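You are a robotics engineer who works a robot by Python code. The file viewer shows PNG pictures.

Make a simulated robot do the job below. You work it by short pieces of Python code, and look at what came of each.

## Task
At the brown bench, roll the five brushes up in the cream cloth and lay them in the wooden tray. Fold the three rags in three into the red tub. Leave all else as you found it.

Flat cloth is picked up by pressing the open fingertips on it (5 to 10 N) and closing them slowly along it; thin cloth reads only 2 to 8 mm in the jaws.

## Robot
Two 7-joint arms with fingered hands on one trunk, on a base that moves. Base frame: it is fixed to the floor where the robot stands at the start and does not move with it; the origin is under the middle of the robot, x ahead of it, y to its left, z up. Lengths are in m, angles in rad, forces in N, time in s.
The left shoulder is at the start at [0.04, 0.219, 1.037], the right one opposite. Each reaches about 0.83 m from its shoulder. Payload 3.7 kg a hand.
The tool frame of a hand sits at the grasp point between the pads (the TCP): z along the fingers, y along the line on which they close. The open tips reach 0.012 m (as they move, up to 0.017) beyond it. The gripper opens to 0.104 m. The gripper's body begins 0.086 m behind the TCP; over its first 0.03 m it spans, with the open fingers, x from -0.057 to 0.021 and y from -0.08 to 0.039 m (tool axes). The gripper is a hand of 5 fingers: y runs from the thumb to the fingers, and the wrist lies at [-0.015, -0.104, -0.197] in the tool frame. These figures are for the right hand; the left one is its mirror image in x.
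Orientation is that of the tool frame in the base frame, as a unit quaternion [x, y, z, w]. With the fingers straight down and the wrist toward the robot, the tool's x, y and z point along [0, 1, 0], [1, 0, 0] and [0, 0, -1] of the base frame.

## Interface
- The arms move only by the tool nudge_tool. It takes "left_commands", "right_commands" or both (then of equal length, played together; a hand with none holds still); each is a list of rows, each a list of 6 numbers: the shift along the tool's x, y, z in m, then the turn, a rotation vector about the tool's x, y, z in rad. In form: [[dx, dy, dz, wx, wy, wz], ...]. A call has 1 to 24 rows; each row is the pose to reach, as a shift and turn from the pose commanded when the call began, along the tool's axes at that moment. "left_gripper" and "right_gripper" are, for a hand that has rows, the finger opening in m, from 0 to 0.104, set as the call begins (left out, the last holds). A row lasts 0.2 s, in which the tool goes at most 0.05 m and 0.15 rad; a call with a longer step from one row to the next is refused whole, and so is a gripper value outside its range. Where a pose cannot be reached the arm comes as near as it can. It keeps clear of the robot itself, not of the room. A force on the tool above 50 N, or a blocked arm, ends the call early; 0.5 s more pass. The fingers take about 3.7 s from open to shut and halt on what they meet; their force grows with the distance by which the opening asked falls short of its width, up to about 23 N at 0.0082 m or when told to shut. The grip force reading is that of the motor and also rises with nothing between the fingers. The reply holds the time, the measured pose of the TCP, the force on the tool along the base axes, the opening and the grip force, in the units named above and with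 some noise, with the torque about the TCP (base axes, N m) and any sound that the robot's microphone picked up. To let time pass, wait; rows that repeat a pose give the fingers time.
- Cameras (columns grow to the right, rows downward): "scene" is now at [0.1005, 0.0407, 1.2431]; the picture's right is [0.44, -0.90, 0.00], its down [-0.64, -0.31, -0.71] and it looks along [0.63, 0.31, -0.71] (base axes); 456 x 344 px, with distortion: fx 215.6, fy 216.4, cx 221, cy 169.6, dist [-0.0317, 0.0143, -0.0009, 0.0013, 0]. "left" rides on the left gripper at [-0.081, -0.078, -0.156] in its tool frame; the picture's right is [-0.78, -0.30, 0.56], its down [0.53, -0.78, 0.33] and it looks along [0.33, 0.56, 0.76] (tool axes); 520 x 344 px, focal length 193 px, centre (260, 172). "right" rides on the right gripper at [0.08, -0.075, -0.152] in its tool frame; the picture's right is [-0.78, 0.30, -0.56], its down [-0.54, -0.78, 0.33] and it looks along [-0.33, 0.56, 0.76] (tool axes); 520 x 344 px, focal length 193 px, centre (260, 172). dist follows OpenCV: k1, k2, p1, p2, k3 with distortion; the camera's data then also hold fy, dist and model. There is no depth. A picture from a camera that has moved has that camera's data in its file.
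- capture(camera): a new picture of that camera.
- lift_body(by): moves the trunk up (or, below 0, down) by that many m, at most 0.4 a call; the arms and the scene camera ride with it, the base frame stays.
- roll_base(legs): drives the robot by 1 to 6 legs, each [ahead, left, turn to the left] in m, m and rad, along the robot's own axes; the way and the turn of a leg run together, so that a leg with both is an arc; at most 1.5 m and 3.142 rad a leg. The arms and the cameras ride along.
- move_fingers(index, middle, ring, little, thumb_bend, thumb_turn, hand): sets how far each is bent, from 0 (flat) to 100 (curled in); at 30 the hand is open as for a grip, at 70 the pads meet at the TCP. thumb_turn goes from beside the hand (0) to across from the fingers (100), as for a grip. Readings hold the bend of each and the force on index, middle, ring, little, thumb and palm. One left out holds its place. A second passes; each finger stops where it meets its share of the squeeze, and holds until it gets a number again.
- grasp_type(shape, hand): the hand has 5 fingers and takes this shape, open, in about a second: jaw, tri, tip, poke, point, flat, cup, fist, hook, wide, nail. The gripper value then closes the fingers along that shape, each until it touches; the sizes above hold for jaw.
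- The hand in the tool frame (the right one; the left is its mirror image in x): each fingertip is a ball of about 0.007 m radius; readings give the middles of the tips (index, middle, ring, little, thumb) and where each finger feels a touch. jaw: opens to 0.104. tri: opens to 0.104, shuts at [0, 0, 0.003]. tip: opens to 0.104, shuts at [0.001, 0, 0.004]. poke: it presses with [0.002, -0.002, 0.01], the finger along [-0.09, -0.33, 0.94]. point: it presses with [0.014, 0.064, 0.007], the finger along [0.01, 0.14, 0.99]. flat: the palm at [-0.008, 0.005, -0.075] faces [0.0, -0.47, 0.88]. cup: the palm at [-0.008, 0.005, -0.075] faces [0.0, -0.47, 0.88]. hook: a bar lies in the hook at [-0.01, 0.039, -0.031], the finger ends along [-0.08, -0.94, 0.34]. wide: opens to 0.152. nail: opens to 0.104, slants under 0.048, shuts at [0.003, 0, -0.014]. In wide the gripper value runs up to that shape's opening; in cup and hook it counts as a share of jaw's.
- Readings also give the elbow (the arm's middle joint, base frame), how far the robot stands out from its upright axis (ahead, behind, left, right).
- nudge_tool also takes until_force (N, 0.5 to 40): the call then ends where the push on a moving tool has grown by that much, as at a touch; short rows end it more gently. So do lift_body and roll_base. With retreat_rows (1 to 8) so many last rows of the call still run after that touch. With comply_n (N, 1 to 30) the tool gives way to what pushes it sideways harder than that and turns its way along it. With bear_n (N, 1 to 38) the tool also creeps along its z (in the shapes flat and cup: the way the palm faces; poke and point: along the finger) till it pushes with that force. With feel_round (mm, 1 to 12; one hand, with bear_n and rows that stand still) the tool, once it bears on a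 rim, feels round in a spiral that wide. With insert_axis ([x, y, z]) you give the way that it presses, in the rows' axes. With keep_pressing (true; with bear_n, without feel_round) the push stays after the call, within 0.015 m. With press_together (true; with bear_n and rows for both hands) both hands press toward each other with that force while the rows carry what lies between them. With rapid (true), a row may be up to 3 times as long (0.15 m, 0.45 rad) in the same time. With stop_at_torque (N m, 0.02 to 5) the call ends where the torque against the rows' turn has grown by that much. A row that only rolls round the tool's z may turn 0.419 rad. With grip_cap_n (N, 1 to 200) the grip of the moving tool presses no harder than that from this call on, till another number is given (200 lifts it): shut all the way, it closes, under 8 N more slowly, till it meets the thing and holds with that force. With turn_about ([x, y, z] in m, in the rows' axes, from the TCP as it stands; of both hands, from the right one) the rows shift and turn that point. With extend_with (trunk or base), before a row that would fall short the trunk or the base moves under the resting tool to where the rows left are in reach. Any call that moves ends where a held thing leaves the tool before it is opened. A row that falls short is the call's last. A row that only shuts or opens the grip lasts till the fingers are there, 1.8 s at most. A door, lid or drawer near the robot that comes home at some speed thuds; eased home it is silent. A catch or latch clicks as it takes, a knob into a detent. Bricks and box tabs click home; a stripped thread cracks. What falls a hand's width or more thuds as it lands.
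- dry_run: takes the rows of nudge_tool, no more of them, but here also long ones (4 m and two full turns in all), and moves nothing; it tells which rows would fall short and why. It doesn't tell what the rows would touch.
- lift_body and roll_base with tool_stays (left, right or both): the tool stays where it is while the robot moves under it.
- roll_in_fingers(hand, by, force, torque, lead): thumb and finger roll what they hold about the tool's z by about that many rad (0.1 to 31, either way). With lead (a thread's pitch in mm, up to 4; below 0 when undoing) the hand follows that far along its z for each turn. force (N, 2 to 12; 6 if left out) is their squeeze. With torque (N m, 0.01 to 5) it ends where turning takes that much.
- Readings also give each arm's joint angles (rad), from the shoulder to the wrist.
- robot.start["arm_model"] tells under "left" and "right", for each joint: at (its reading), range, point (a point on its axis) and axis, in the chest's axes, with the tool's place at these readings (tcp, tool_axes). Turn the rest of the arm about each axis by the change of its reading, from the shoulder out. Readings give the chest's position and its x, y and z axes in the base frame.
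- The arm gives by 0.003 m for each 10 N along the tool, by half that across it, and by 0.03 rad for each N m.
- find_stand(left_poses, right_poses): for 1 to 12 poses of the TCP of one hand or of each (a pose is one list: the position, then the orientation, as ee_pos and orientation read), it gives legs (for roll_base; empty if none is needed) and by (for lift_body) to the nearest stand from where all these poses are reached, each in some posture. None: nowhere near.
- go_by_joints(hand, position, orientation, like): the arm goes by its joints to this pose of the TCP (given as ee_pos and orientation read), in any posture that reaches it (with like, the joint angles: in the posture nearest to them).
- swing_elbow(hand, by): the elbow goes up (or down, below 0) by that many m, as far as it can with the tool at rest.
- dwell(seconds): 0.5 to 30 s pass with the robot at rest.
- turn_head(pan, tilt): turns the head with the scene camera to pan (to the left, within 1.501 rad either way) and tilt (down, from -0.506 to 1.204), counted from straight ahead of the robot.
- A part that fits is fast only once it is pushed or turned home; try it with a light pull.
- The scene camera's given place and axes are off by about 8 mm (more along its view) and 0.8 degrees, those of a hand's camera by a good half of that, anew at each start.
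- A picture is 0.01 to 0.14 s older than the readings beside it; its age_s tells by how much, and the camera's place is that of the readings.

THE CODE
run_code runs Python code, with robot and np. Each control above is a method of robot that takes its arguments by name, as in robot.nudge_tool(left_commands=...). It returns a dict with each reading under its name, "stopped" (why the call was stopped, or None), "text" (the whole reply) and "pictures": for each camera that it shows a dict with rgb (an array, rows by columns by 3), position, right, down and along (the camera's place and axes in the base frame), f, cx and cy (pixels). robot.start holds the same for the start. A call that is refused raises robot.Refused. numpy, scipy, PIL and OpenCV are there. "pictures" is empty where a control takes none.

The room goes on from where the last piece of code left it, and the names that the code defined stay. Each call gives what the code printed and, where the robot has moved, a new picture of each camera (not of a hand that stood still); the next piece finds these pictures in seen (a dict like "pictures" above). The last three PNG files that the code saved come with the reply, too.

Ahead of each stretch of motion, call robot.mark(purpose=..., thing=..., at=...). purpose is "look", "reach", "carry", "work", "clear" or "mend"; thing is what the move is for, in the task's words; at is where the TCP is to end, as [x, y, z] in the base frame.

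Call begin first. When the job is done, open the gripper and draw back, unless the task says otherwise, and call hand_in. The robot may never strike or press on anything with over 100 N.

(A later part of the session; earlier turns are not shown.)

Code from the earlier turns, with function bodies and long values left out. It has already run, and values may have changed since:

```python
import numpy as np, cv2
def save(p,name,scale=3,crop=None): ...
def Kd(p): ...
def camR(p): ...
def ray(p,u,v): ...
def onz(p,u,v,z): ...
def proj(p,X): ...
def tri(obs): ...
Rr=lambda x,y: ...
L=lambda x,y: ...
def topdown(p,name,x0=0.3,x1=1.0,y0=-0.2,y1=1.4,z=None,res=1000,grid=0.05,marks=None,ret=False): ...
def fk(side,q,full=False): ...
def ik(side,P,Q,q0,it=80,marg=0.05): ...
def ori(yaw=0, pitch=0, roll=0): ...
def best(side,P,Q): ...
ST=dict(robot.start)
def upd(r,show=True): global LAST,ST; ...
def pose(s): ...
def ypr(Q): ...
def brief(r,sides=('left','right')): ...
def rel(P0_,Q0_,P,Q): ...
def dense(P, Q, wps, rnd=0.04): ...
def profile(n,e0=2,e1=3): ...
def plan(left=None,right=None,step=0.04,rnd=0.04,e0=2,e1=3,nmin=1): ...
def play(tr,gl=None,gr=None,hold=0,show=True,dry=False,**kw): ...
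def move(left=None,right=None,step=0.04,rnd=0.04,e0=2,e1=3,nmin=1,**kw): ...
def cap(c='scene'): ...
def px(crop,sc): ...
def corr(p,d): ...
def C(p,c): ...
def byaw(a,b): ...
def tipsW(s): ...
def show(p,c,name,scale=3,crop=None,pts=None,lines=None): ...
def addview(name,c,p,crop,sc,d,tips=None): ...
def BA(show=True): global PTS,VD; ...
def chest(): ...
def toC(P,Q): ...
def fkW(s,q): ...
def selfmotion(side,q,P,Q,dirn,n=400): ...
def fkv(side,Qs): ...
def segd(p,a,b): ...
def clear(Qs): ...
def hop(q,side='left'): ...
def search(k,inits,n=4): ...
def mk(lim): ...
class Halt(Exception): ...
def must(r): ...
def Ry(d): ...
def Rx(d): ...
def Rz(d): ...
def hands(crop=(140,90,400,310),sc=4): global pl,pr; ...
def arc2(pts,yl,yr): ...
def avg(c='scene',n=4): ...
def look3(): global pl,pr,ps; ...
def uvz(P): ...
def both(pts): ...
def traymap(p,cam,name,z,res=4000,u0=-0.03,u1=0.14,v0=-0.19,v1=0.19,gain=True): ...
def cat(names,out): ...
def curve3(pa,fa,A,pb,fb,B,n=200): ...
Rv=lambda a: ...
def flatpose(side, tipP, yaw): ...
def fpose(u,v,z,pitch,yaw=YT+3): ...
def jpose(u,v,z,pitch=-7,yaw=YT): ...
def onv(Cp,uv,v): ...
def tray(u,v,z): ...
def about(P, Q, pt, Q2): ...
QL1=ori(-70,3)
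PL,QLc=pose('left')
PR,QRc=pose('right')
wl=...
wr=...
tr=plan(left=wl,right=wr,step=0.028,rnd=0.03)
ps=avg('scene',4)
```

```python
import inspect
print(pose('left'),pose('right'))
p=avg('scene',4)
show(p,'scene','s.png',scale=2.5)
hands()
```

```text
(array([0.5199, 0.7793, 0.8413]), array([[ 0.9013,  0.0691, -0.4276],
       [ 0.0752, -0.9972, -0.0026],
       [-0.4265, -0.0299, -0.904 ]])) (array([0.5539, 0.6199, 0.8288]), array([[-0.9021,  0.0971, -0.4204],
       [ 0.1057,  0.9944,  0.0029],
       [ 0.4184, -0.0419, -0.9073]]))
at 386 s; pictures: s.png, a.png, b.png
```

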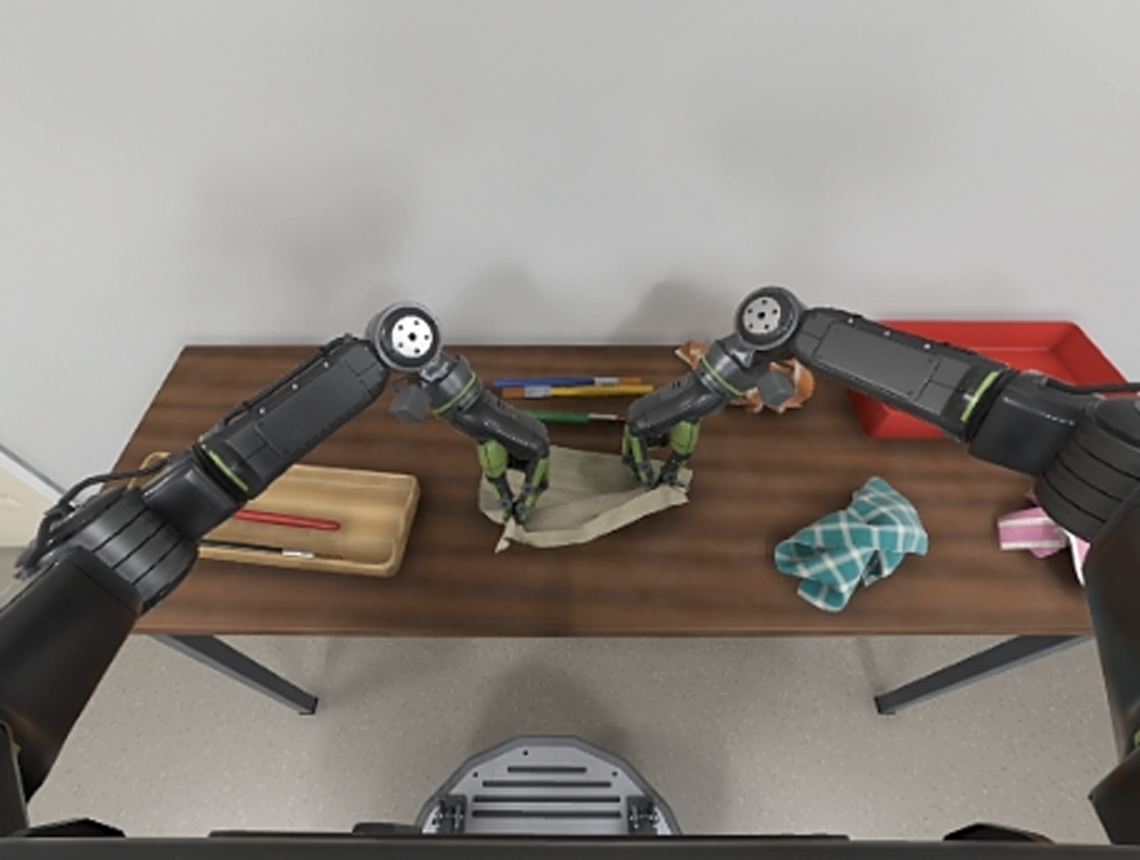

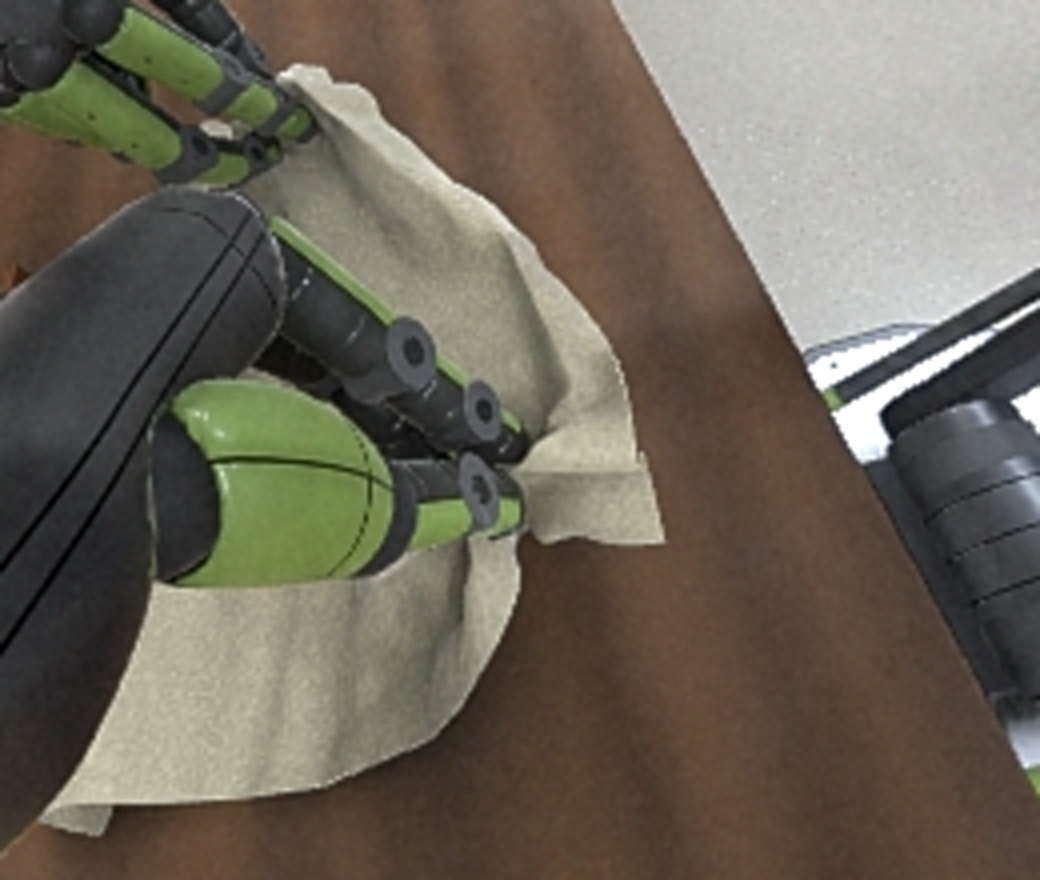

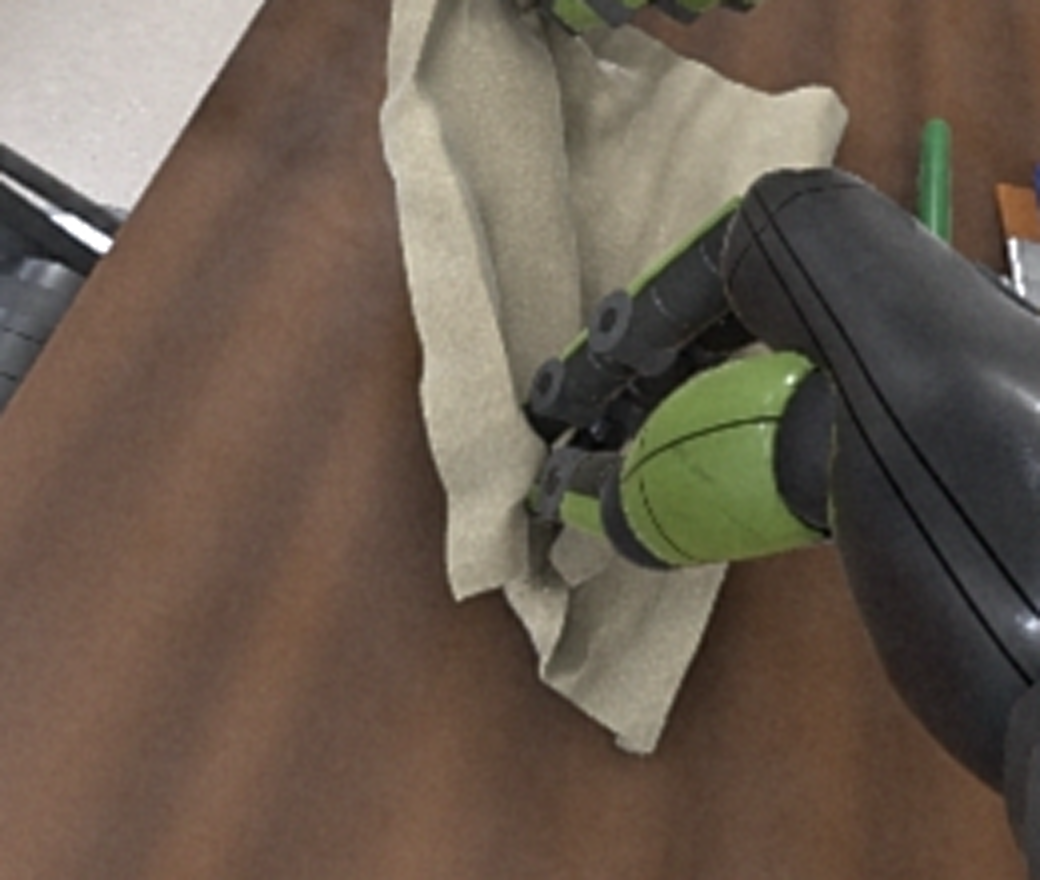

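```python
Cs=C(p,'scene')
topdown(Cs,'t.png',0.38,0.85,0.45,1.0,z=0.782,res=2000)
pl=avg('left',3); pr=avg('right',3)
show(pl,'left','a.png',scale=2.2); show(pr,'right','b.png',scale=2.2)
print(ST.keys())
print({k:v for k,v in ST.items() if k not in('pictures','text')})
```

```text
dict_keys(['stopped', 'text', 'time_s', 'left_ee_pos', 'left_orientation', 'left_wrist_force', 'left_ft_torque', 'left_width', 'left_grasp_force', 'left_shape', 'left_bend', 'left_finger forces', 'left_fingertips', 'left_joint angles', 'left_elbow', 'right_ee_pos', 'right_orientation', 'right_wrist_force', 'right_ft_torque', 'right_width', 'right_grasp_force', 'right_shape', 'right_bend', 'right_finger forces', 'right_fingertips', 'right_joint angles', 'right_elbow', 'trunk travel left (down, up)', 'robot x, y, heading', 'stands out', 'chest position', 'chest axes', 'head pan, tilt', 'pictures', 'arm_model', "left joints allow a turn about the tool's z of", "right joints allow a turn about the tool's z of", 'stopped in row 13 (left hand)', 'left_mean force', 'left_touch', 'right_mean force', 'right_touch', 'stopped in row 10 (left hand)', 'stopped in row 3 (right hand)', 'stopped in row 6 (left hand)', 'stopped in row 3 (left hand)', 'stopped in row 9 (left hand)', 'stopped in row 8 (right hand)', 'stopped in row 5 (right hand)', 'stopped in row 6 (right hand)', 'taken', 'right hand out of reach, approached as far as the arm can'])
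{'stopped': None, 'time_s': 386.3, 'left_ee_pos': [0.5199, 0.7793, 0.8413], 'left_orientation': [0.975, 0.037, -0.219, -0.007], 'left_wrist_force': [-0.2, 1.0, 0.1], 'left_ft_torque': [-0.11, -0.08, 0.08], 'left_width': 0.0, 'left_grasp_force': 6.4, 'left_shape': 'tri', 'left_bend': [67.0, 72.0, 100.0, 100.0, 70.0, 100.0], 'left_finger forces': [0.0, 0.0, 0.0, 0.0, 0.1, 0.0], 'left_fingertips': [[-0.0114, 0.004, 0.0056], [0.0085, -0.0018, 0.0037], [0.0248, -0.0042, -0.0659], [0.0371, -0.0047, -0.0701], [-0.0034, -0.008, 0.0054]], 'left_joint angles': [0.852, 0.426, -0.974, 1.456, 1.593, -1.45, -0.555], 'left_elbow': [0.391, 1.082, 0.9932], 'right_ee_pos': [0.5539, 0.6199, 0.8288], 'right_orientation': [0.052, 0.975, -0.01, -0.215], 'right_wrist_force': [-0.1, 0.1, 0.4], 'right_ft_torque': [-0.02, -0.03, -0.01], 'right_width': 0.0, 'right_grasp_force': 15.1, 'right_shape': 'tri', 'right_bend': [70.0, 71.0, 100.0, 100.0, 70.0, 100.0], 'right_finger forces': [0.0, 0.1, 0.1, 0.0, 0.0, 0.1], 'right_fingertips': [[0.0082, 0.0022, 0.0041], [-0.0102, 0.004, 0.0039], [-0.0252, -0.0035, -0.0659], [-0.0368, -0.0063, -0.0702], [-0.0022, -0.0079, 0.0039]], 'right_joint angles': [1.197, 0.651, -1.518, 1.311, 2.072, -1.223, -0.869], 'right_elbow': [0.405, 0.3521, 1.0839], 'trunk travel left (down, up)': [-0.416, 0.056], 'robot x, y, heading': [0.1169, 0.7491, -0.007], 'stands out': [0.58, 0.33, 0.41, 0.46], 'chest position': [0.1231, 0.7479, 1.1788], 'chest axes': [[1.0, -0.0047, -0.0028], [0.0047, 1.0, 0.0004], [0.0028, -0.0004, 1.0]], 'head pan, tilt': [0.0, 0.901], 'arm_model': {'left': {'at': [2.50769, 0.23597, 1.22191, 2.2698, 1.17635, 1.59715, 0.58591], 'range': [[-1.15192, 2.96706], [-0.40143, 2.56563], [-2.56563, 2.56563], [0.03491, 2.51327], [-2.86234, 2.86234], [-2.00713, 2.00713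], [-3.00197, 3.00197]], 'point': [[0.0394, 0.1491, 0.0008], [0.0394, 0.2176, 0.0009], [0.0941, 0.2398, 0.0755], [0.2138, 0.3097, 0.2502], [0.1536, 0.3766, 0.2171], [0.018, 0.486, 0.1207], [0.0513, 0.4859, 0.0769]], 'axis': [[0.0, -1.0, -0.0014], [-0.8061, -0.0009, 0.5918], [-0.5754, -0.2327, -0.7841], [-0.7102, -0.3333, 0.6201], [0.6807, -0.5497, 0.4842], [-0.4386, -0.8353, -0.3316], [-0.6045, 0.0011, 0.7966]], 'slides': [False, False, False, False, False, False, False], 'tcp': [0.1232, 0.4706, -0.0761], 'tool_axes': [[-0.0023, 1.0, -0.0031], [1.0, 0.0023, 0.0033], [0.0033, -0.0031, -1.0]]}, 'right': {'at': [2.00975, 0.23405, -1.43536, 1.82631, 1.40377, -1.70746, 1.57132], 'range': [[-1.15192, 2.96706], [-0.40143, 2.56563], [-2.56563, 2.56563], [0.03491, 2.51327], [-2.86234, 2.86234], [-2.00713, 2.00713], [-3.00197, 3.00197]], 'point': [[0.0394, -0.1521, 0.0004], [0.0394, -0.2206, 0.0003], [0.1231, -0.2428, 0.0397], [0.3216, -0.2751, 0.1359], [0.3322, -0.1819, 0.1553], [0.3169, 0.0154, 0.1771], [0.3497, 0.0153, 0.133]], 'axis': [[0.0, -1.0, -0.0014], [0.4256, 0.0013, -0.9049], [0.8803, -0.2325, 0.4136], [-0.45, -0.1326, 0.8831], [-0.0768, 0.991, 0.1096], [0.8025, -0.0038, 0.5967], [0.5967, -0.0025, -0.8025]], 'slides': [False, False, False, False, False, False, False], 'tcp': [0.4201, 0.03, -0.0208], 'tool_axes': [[0.005, 1.0, 0.0006], [1.0, -0.005, -0.0064], [-0.0064, 0.0006, -1.0]]}}, "left joints allow a turn about the tool's z of": [1.222, -3.84], "right joints allow a turn about the tool's z of": [3.84, -1.047], 'stopped in row 13 (left hand)': "the force on the tool changed by as much as was asked; the commanded pose now lies on the row's line, as far along as the tool got", 'left_mean force': [0.18, 0.35, 8.31], 'left_touch': [None, [0.005, -0.0027, 0.0112], None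, None, None], 'right_mean force': [-0.31, -0.59, 5.87], 'right_touch': [None, [-0.009, 0.0579, -0.011], None, None, None], 'stopped in row 10 (left hand)': "the force on the tool changed by as much as was asked; the commanded pose now lies on the row's line, as far along as the tool got", 'stopped in row 3 (right hand)': 'the held thing left the tool; the commanded pose is now the measured one', 'stopped in row 6 (left hand)': "the force on the tool changed by as much as was asked; the commanded pose now lies on the row's line, as far along as the tool got", 'stopped in row 3 (left hand)': 'the held thing left the tool; the commanded pose is now the measured one', 'stopped in row 9 (left hand)': "the force on the tool changed by as much as was asked; the commanded pose now lies on the row's line, as far along as the tool got", 'stopped in row 8 (right hand)': "the force on the tool changed by as much as was asked; the commanded pose now lies on the row's line, as far along as the tool got", 'stopped in row 5 (right hand)': "the force on the tool changed by as much as was asked; the commanded pose now lies on the row's line, as far along as the tool got", 'stopped in row 6 (right hand)': "the force on the tool changed by as much as was asked; the commanded pose now lies on the row's line, as far along as the tool got", 'taken': '', 'right hand out of reach, approached as far as the arm can': 'row 7 (row 7: joint 4 at its end (1 is at the shoulder); short by 0.014 m and 0.0 rad)'}
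at 386 s; pictures: t.png, a.png, b.png
```

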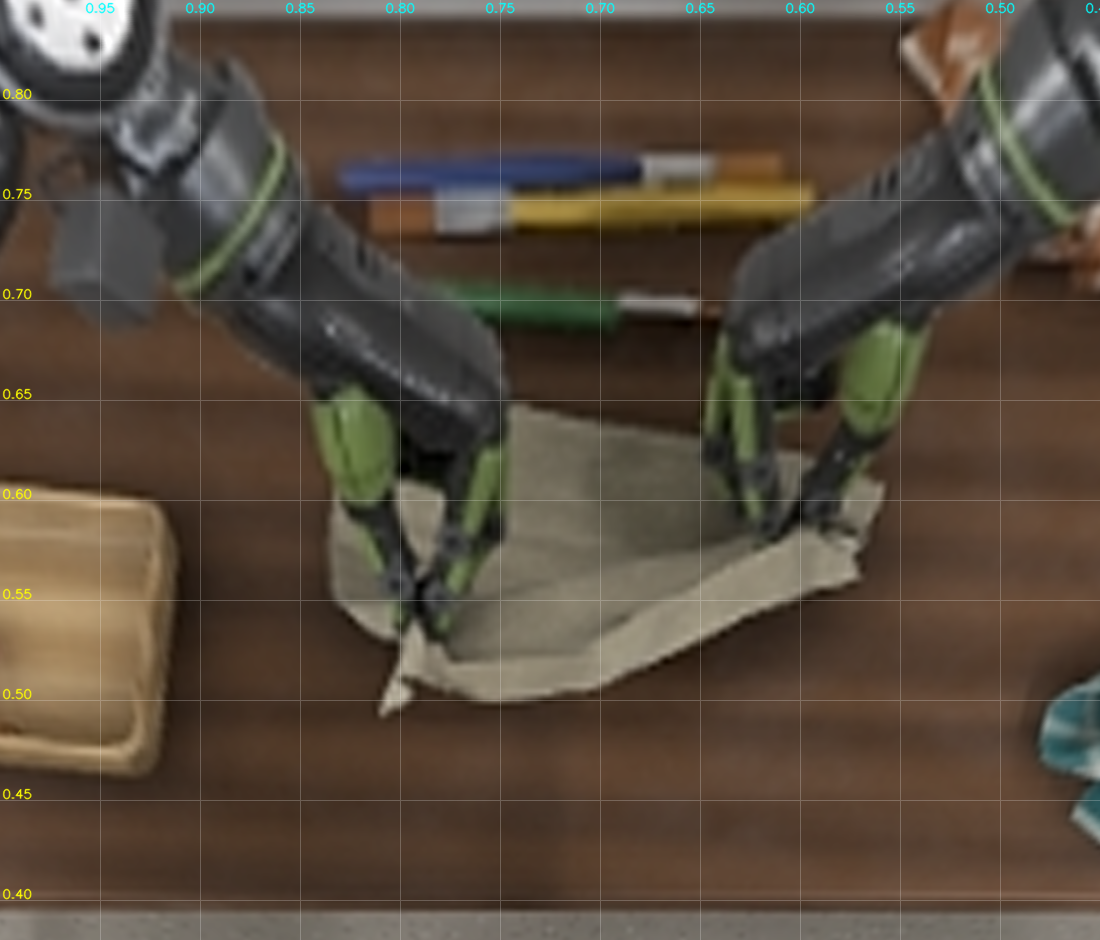

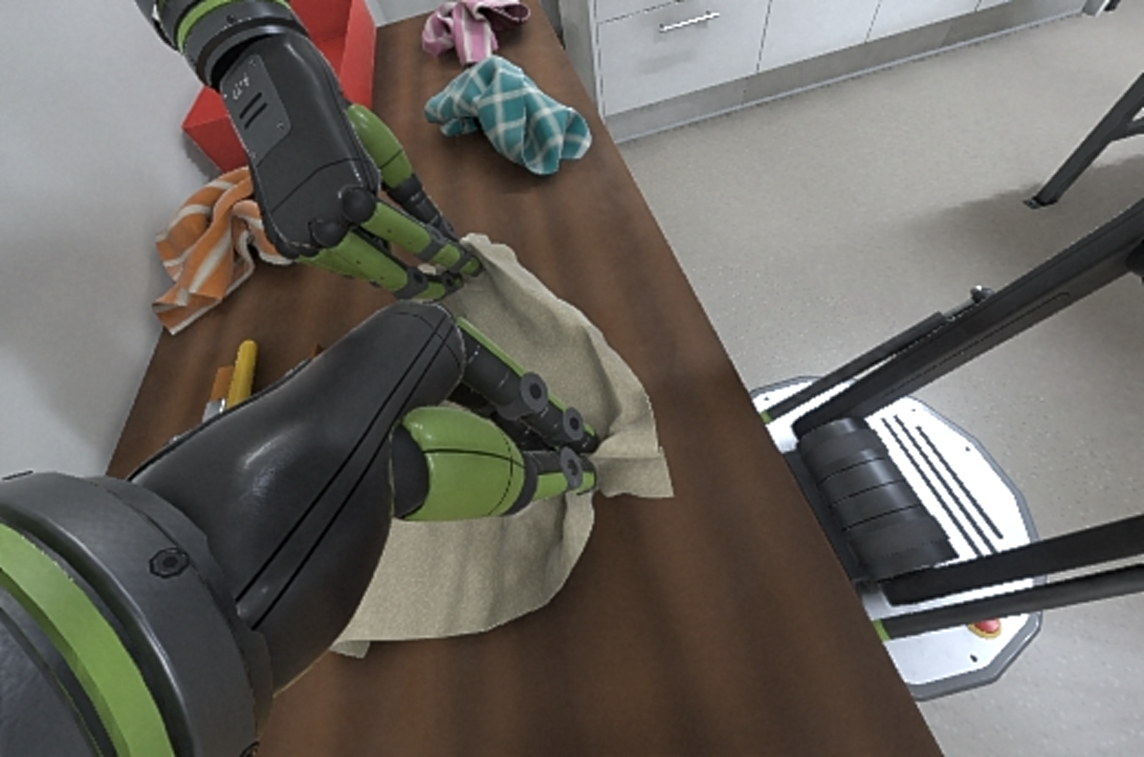

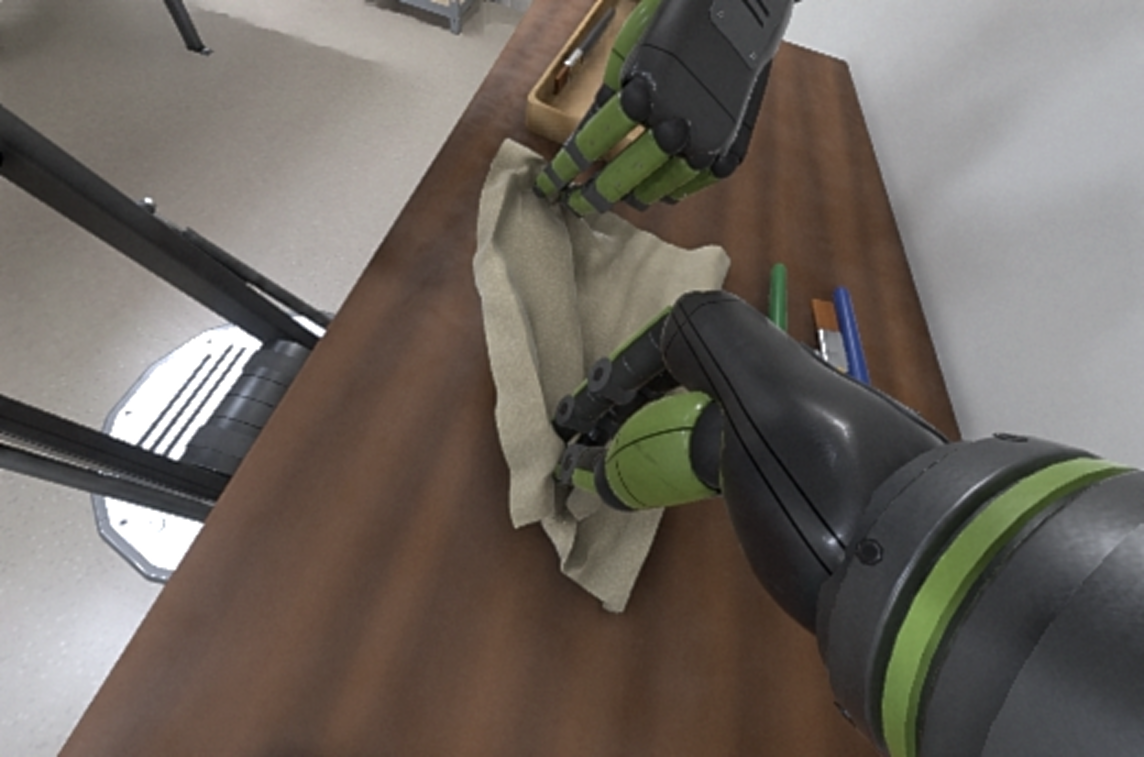

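```python
robot.mark(purpose='mend',thing='cream cloth',at=[0.48,0.782,0.805])
r=move(left=[(np.array([0.478,0.782,0.805]),Ry(3)@ori(-88))],right=[(np.array([0.515,0.613,0.800]),Ry(0)@ori(88))],step=0.02,e0=1,e1=2)
must(r)
P,Q=pose('right')
r=move(right=[(P,Q)],gr=0.03,nmin=1,hold=4)
r=move(right=[(P+np.array([-0.005,0,0.025]),Q),(np.array([0.495,0.585,0.86]),ori(90))],step=0.02,rnd=0.02)
p=avg('scene',4);Cs=C(p,'scene')
topdown(Cs,'t.png',0.38,0.85,0.45,1.0,z=0.782,res=2000)
hands(crop=(100,60,420,344),sc=3.3)
```

```text
t 388.3 stopped: None
  L [0.4779 0.7821 0.8051] [-88.3  -0.   -3.1] F [0.4, -0.6, 0.1] w 0.0 g 7.4 ff [0.0, 0.1, 0.0, 0.1, 0.0, 0.0]
  R [0.5151 0.6129 0.8001] [88.1  0.2 -0.2] F [0.2, 0.8, 0.9] w 0.0 g 15.5 ff [0.0, 0.0, 0.0, 0.0, 0.0, 0.0]
t 390.1 stopped: None
  R [0.5152 0.6127 0.7999] [88.1  0.2 -0.1] F [0.5, -0.2, 0.6] w 0.0304 g 0.0 ff [0.0, 0.1, 0.0, 0.1, 0.0, 0.0]
t 391.7 stopped: None
  R [0.4948 0.5848 0.8607] [90.1 -0.3 -0.3] F [1.1, -0.1, 0.4] w 0.0304 g 0.1 ff [0.0, 0.0, 0.0, 0.1, 0.1, 0.1]
at 392 s; pictures: scene, right, left, t.png, a.png, b.png
```

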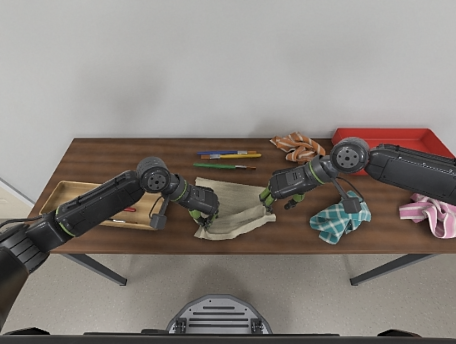

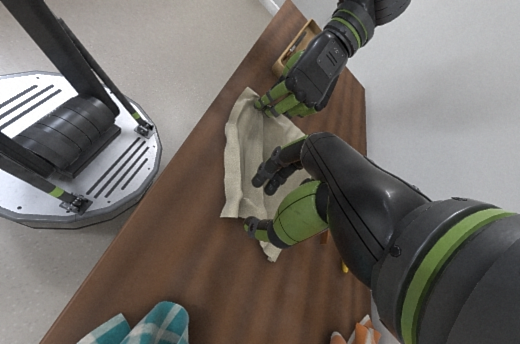

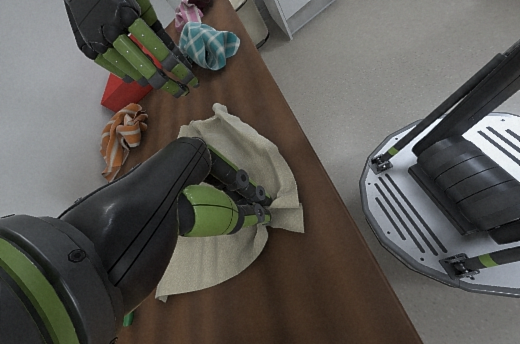

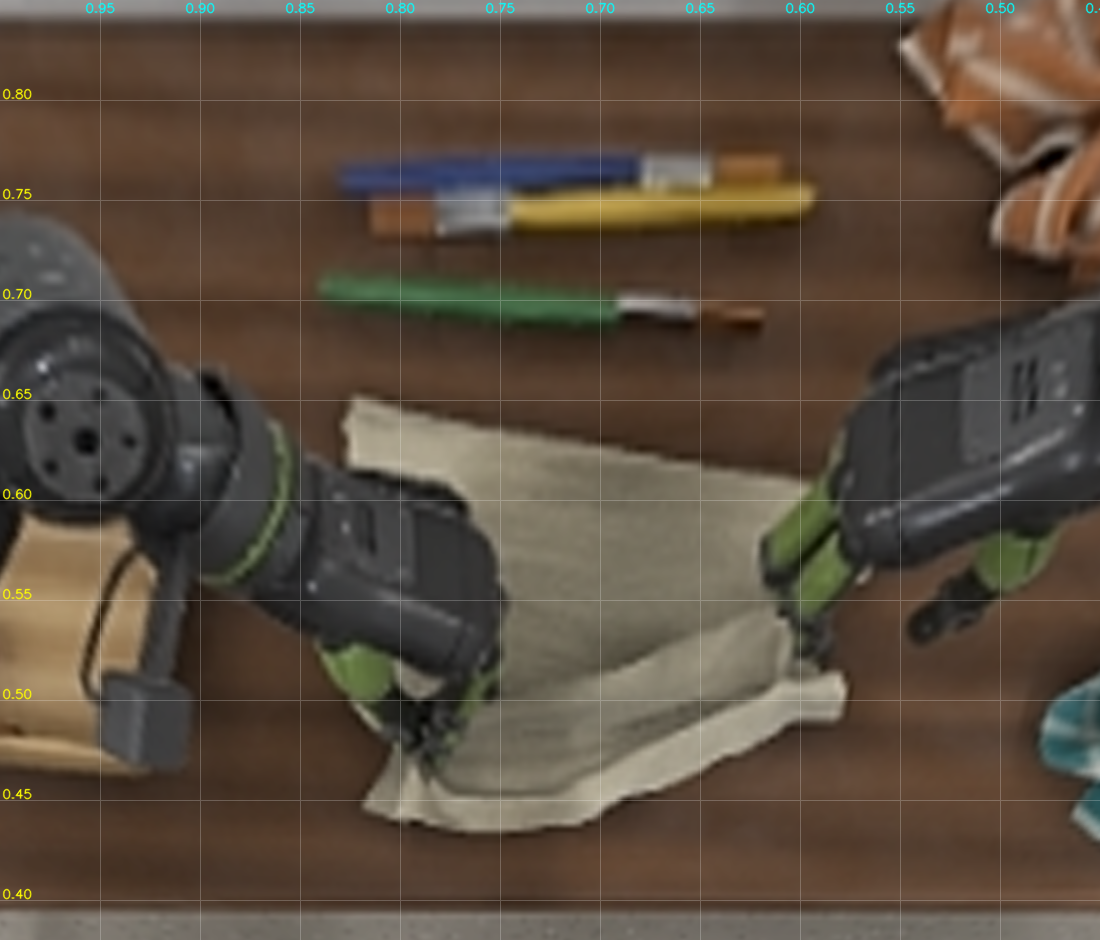

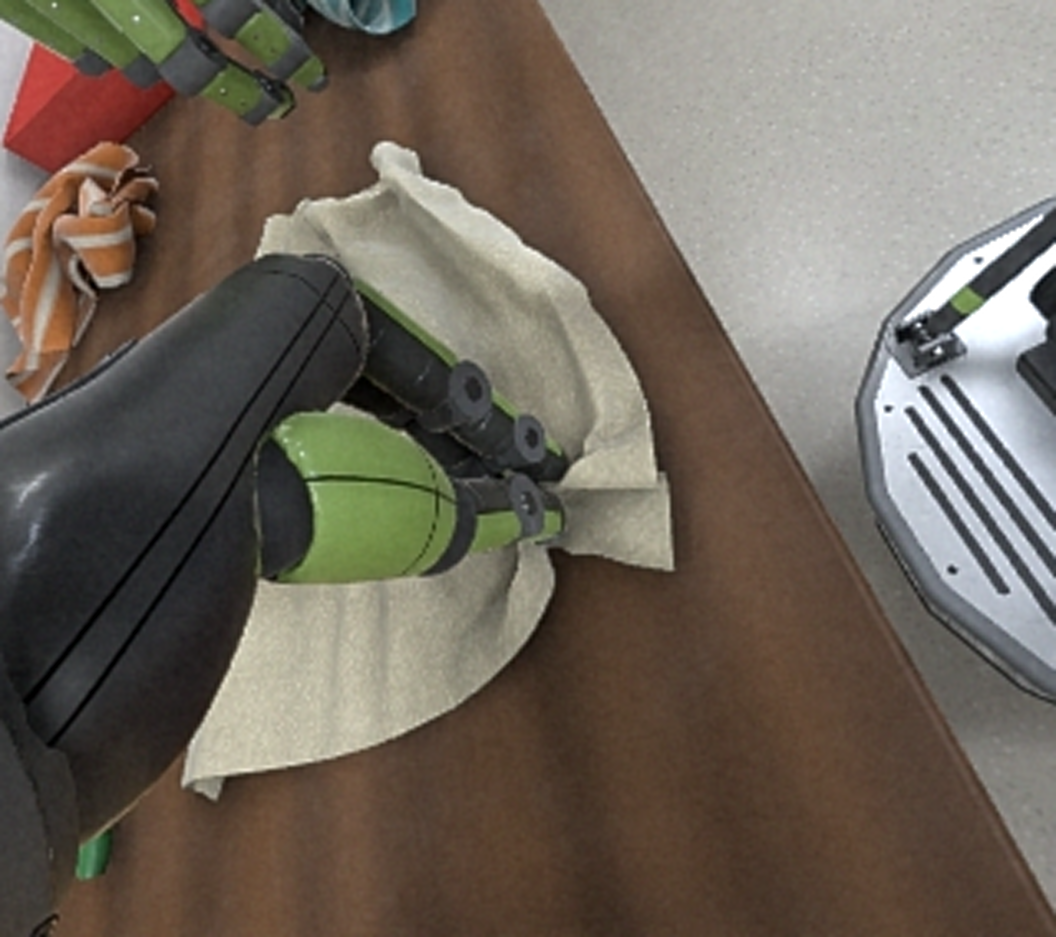

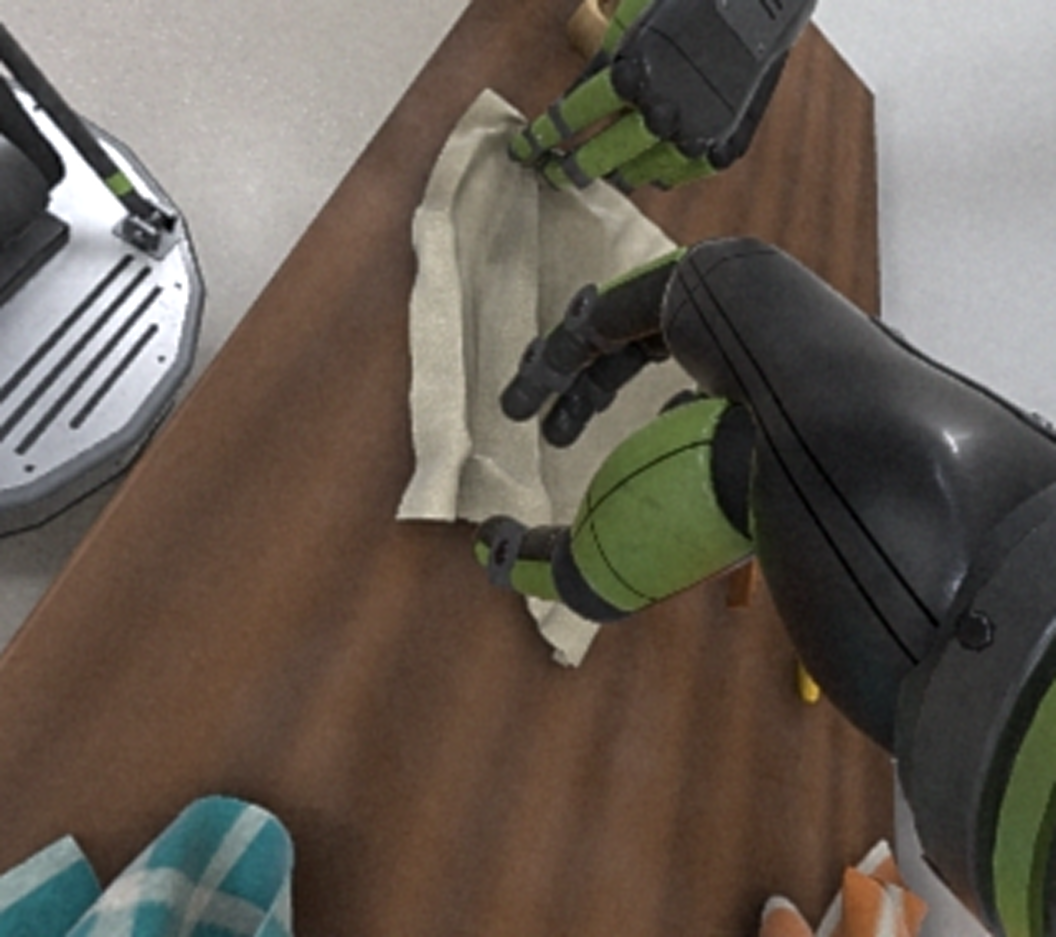

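```python
pr=avg('right',6); pl=avg('left',6); p=avg('scene',6)
Cr=C(pr,'right');Cl=C(pl,'left');Cs=C(p,'scene')
show(pr,'right','a.png',scale=8,crop=(205,150,305,275))
show(pl,'left','b.png',scale=8,crop=(170,90,300,200))
show(p,'scene','c.png',scale=10,crop=(185,170,290,250))
```

```text
at 392 s; pictures: a.png, b.png, c.png
```

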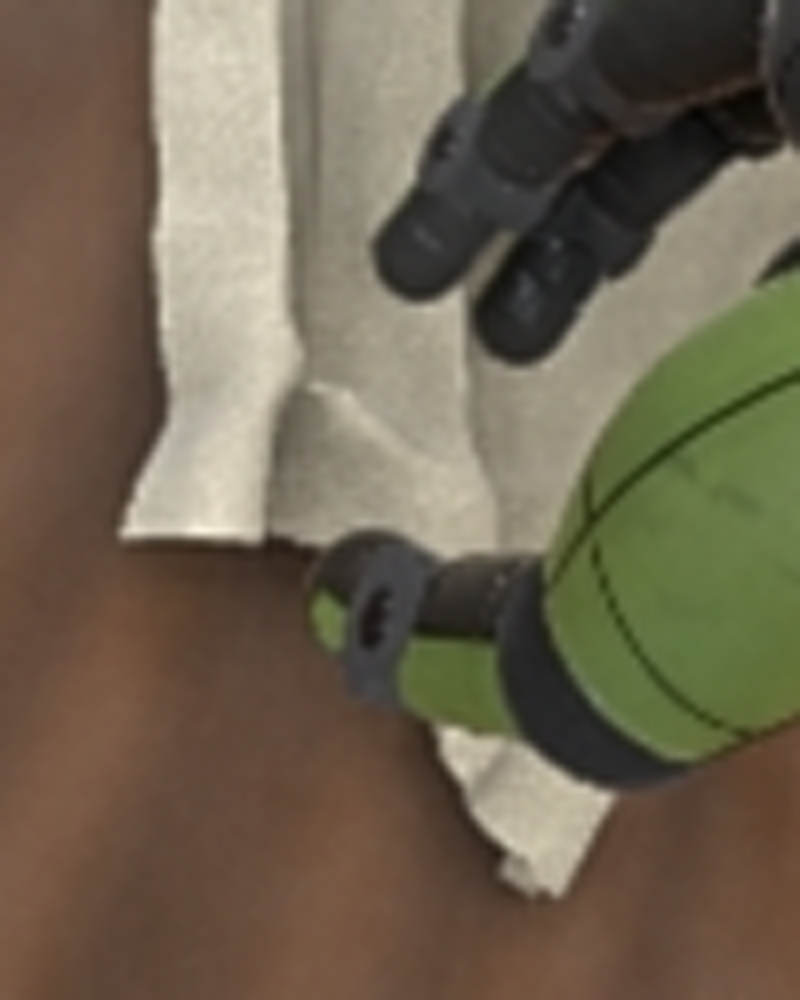

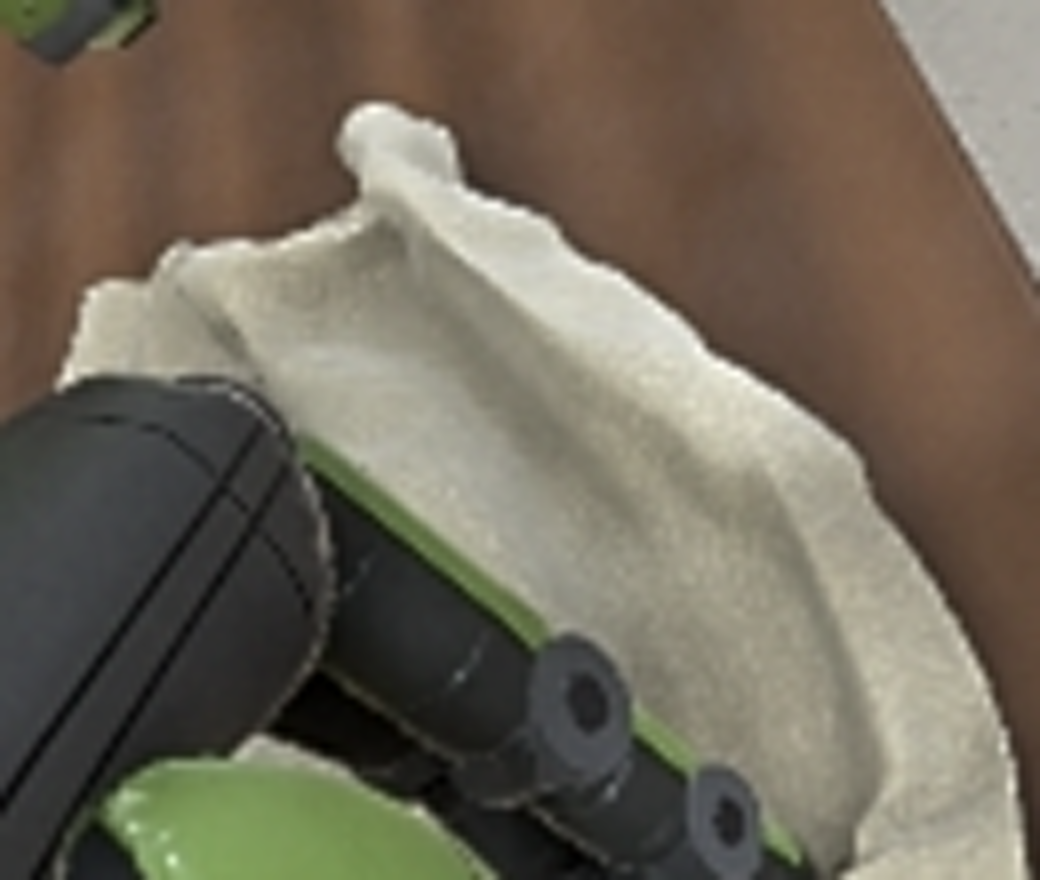

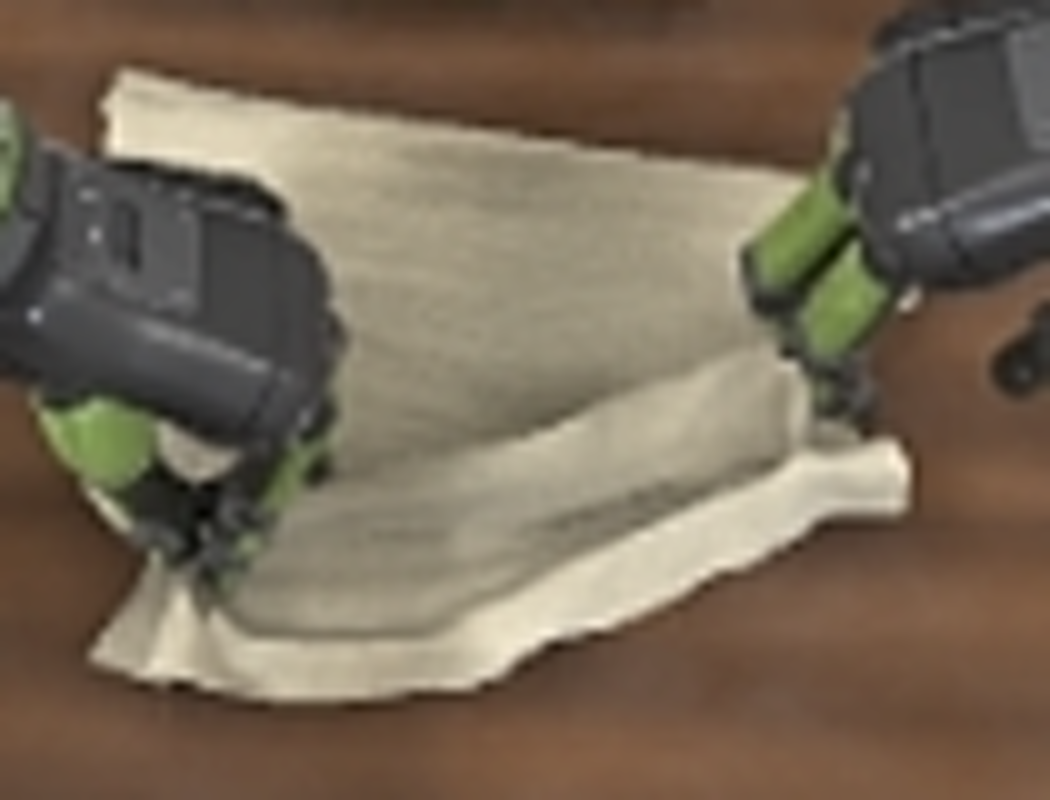

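```python
def P_(crop,sc,u,v): return (crop[0]+u/sc-0.5, crop[1]+v/sc-0.5)
cr=(205,150);cl=(170,90);cs=(185,170)
for nm,a,b,c in [('near corner',(122,538),(450,125),(908,515)),('far side',(265,540),(355,110),(900,440)),('kink',(300,365),(375,200),(800,452))]:
    print(nm,tri([(Cr,*P_(cr,8,*a)),(Cs,*P_(cs,10,*c))]),tri([(Cr,*P_(cr,8,*a)),(Cl,*P_(cl,8,*b))]))
for nm,a in [('far right corner',(555,895)),('under',(505,880)),('edge',(470,815)),('edge2',(435,730)),('edge3',(300,545)),('pleat',(495,520))]:
    print(nm,onz(Cr,*P_(cr,8,*a),0.781))
print(tipsW('right'))
```

```text
near corner (array([0.4889, 0.5789, 0.78  ]), [0.0014, 0.0014]) (array([0.4877, 0.5783, 0.7807]), [0.0005, 0.0005])
far side (array([0.5041, 0.5831, 0.7992]), [0.001, 0.001]) (array([0.5005, 0.5821, 0.7997]), [0.0022, 0.0022])
kink (array([0.4993, 0.613 , 0.7992]), [0.002, 0.002]) (array([0.4975, 0.6121, 0.7999]), [0.0005, 0.0005])
far right corner [0.5876 0.559  0.781 ]
under [0.5765 0.5575 0.781 ]
edge [0.5659 0.5646 0.781 ]
edge2 [0.5541 0.5748 0.781 ]
edge3 [0.5171 0.592  0.781 ]
pleat [0.5531 0.6154 0.781 ]
[[0.4853 0.6062 0.8566]
 [0.5038 0.6071 0.8556]
 [0.5198 0.5788 0.9156]
 [0.5303 0.5761 0.922 ]
 [0.4946 0.5615 0.8576]]
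at 392 s; pictures: none, as the robot has not moved
```

```python
G=np.array([0.498,0.601,0.7925]);Qg=ori(10)
robot.mark(purpose='mend',thing='cream cloth',at=G.tolist())
r=move(right=[(G+[0,0,0.035],Qg),(G,Qg)],step=0.02,rnd=0.02,e0=1,e1=3,gr=0.028)
must(r)
hands(crop=(100,60,420,344),sc=3.3)
print(tipsW('right'))
```

```text
t 397.7 stopped: None
  R [0.4983 0.6015 0.7936] [10.  -0.   0.4] F [1.1, -0.4, 4.9] w 0.0284 g 0.1 ff [0.0, 0.0, 0.0, 0.0, 0.0, 0.0]
[[0.5169 0.6143 0.7907]
 [0.52   0.5964 0.7891]
 [0.4965 0.5751 0.8481]
 [0.4969 0.564  0.8554]
 [0.4765 0.5976 0.7909]]
at 398 s; pictures: scene, right, a.png, b.png
```

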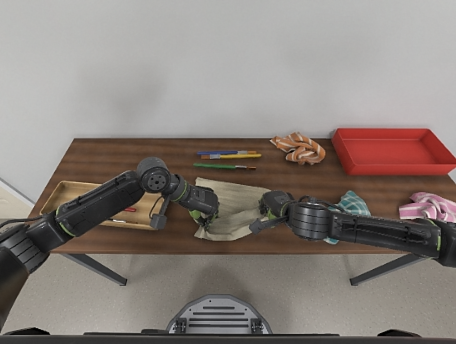

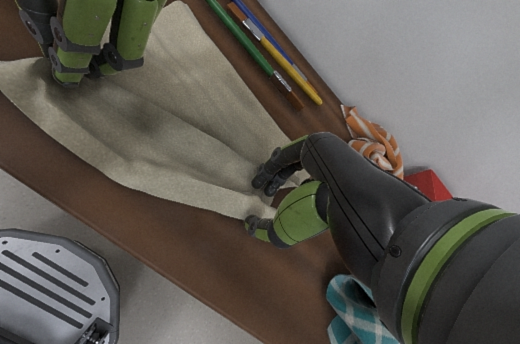

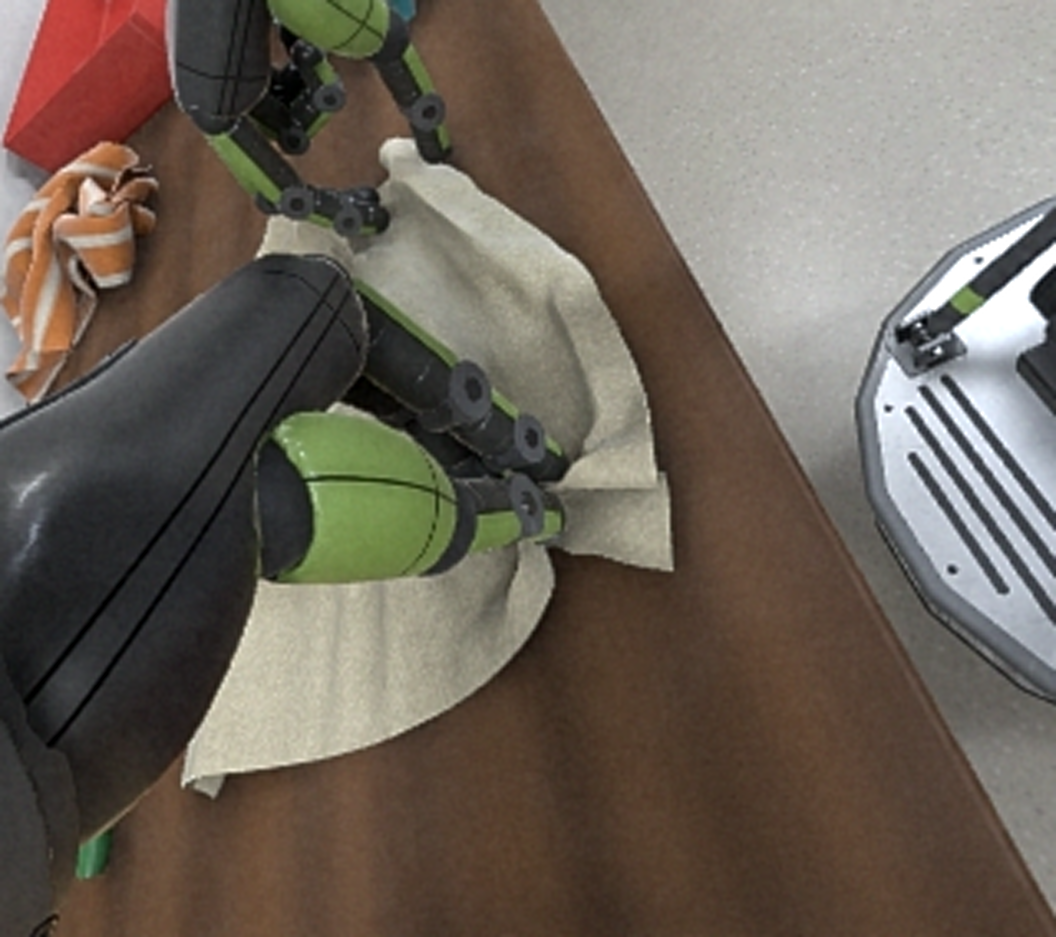

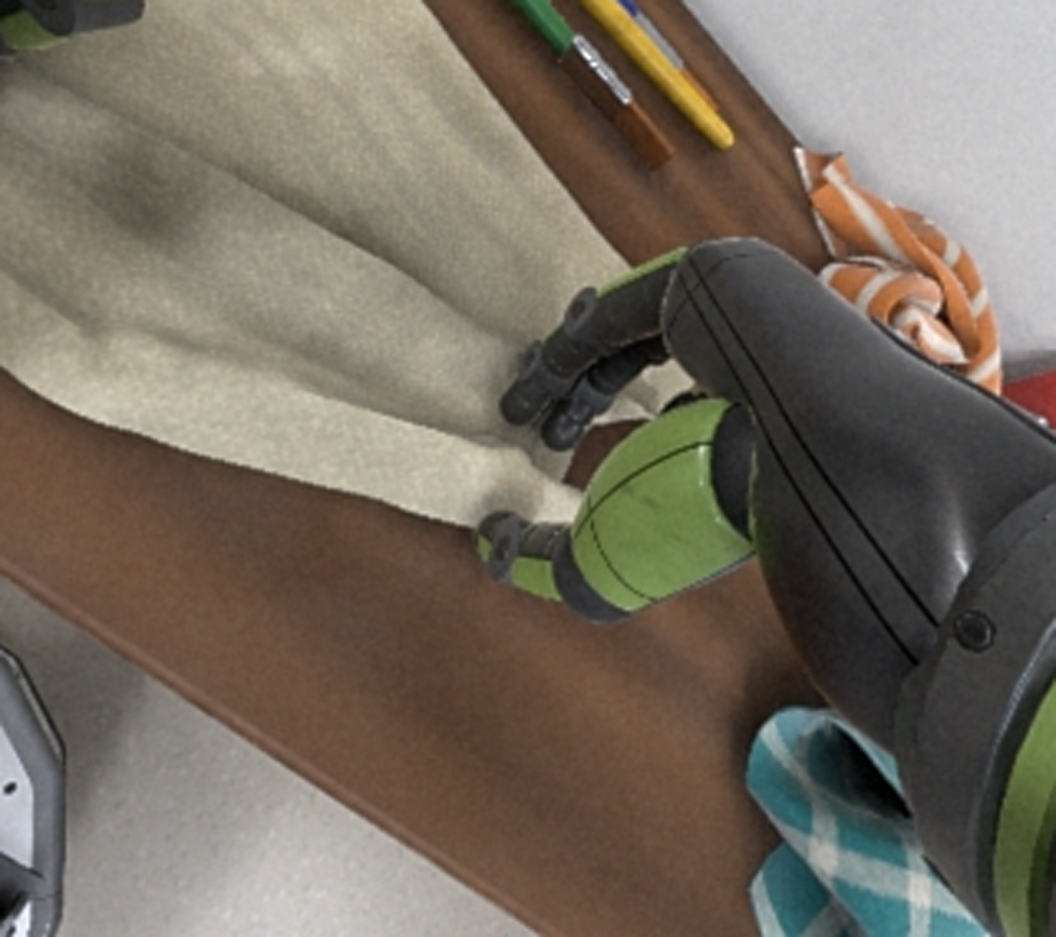

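```python
P,Q=pose('right')
r=move(right=[(P+[0,0,0.001],Q)],gr=0.0,nmin=1,hold=6,grip_cap_n=15)
Pl,Ql=pose('left')
robot.mark(purpose='mend',thing='cream cloth',at=[0.53,0.58,1.06])
r=move(left=[(Pl+[0.01,0,0.05],Ry(0)@ori(-88)),(np.array([0.52,0.79,0.90]),ori(-88))],right=[(P+[0.005,0,0.05],Q),(np.array([0.52,0.59,0.91]),ori(5))],step=0.02,rnd=0.02,e0=2,e1=2)
p=avg('scene',4)
show(p,'scene','s.png',scale=6,crop=(150,130,330,270))
hands(crop=(60,40,460,344),sc=2.6)
```

```text
t 401.1 stopped: None
  R [0.4978 0.6013 0.7938] [10.  -0.2  0.4] F [0.8, -0.3, 3.2] w 0.0 g 15.1 ff [0.0, 0.0, 0.1, 0.1, 0.0, 0.0]
t 403.2 stopped: None
  L [0.5192 0.789  0.9013] [-87.9   0.1   0.1] F [0.3, -3.1, 0.6] w 0.0 g 14.9 ff [0.1, 0.0, 0.0, 0.0, 0.0, 0.0]
  R [0.5198 0.5919 0.9096] [ 4.9 -0.2  0.1] F [0.2, 3.6, 0.3] w 0.0 g 15.0 ff [0.0, 0.0, 0.1, 0.0, 0.0, 0.1]
at 404 s; pictures: scene, right, left, s.png, a.png, b.png
```

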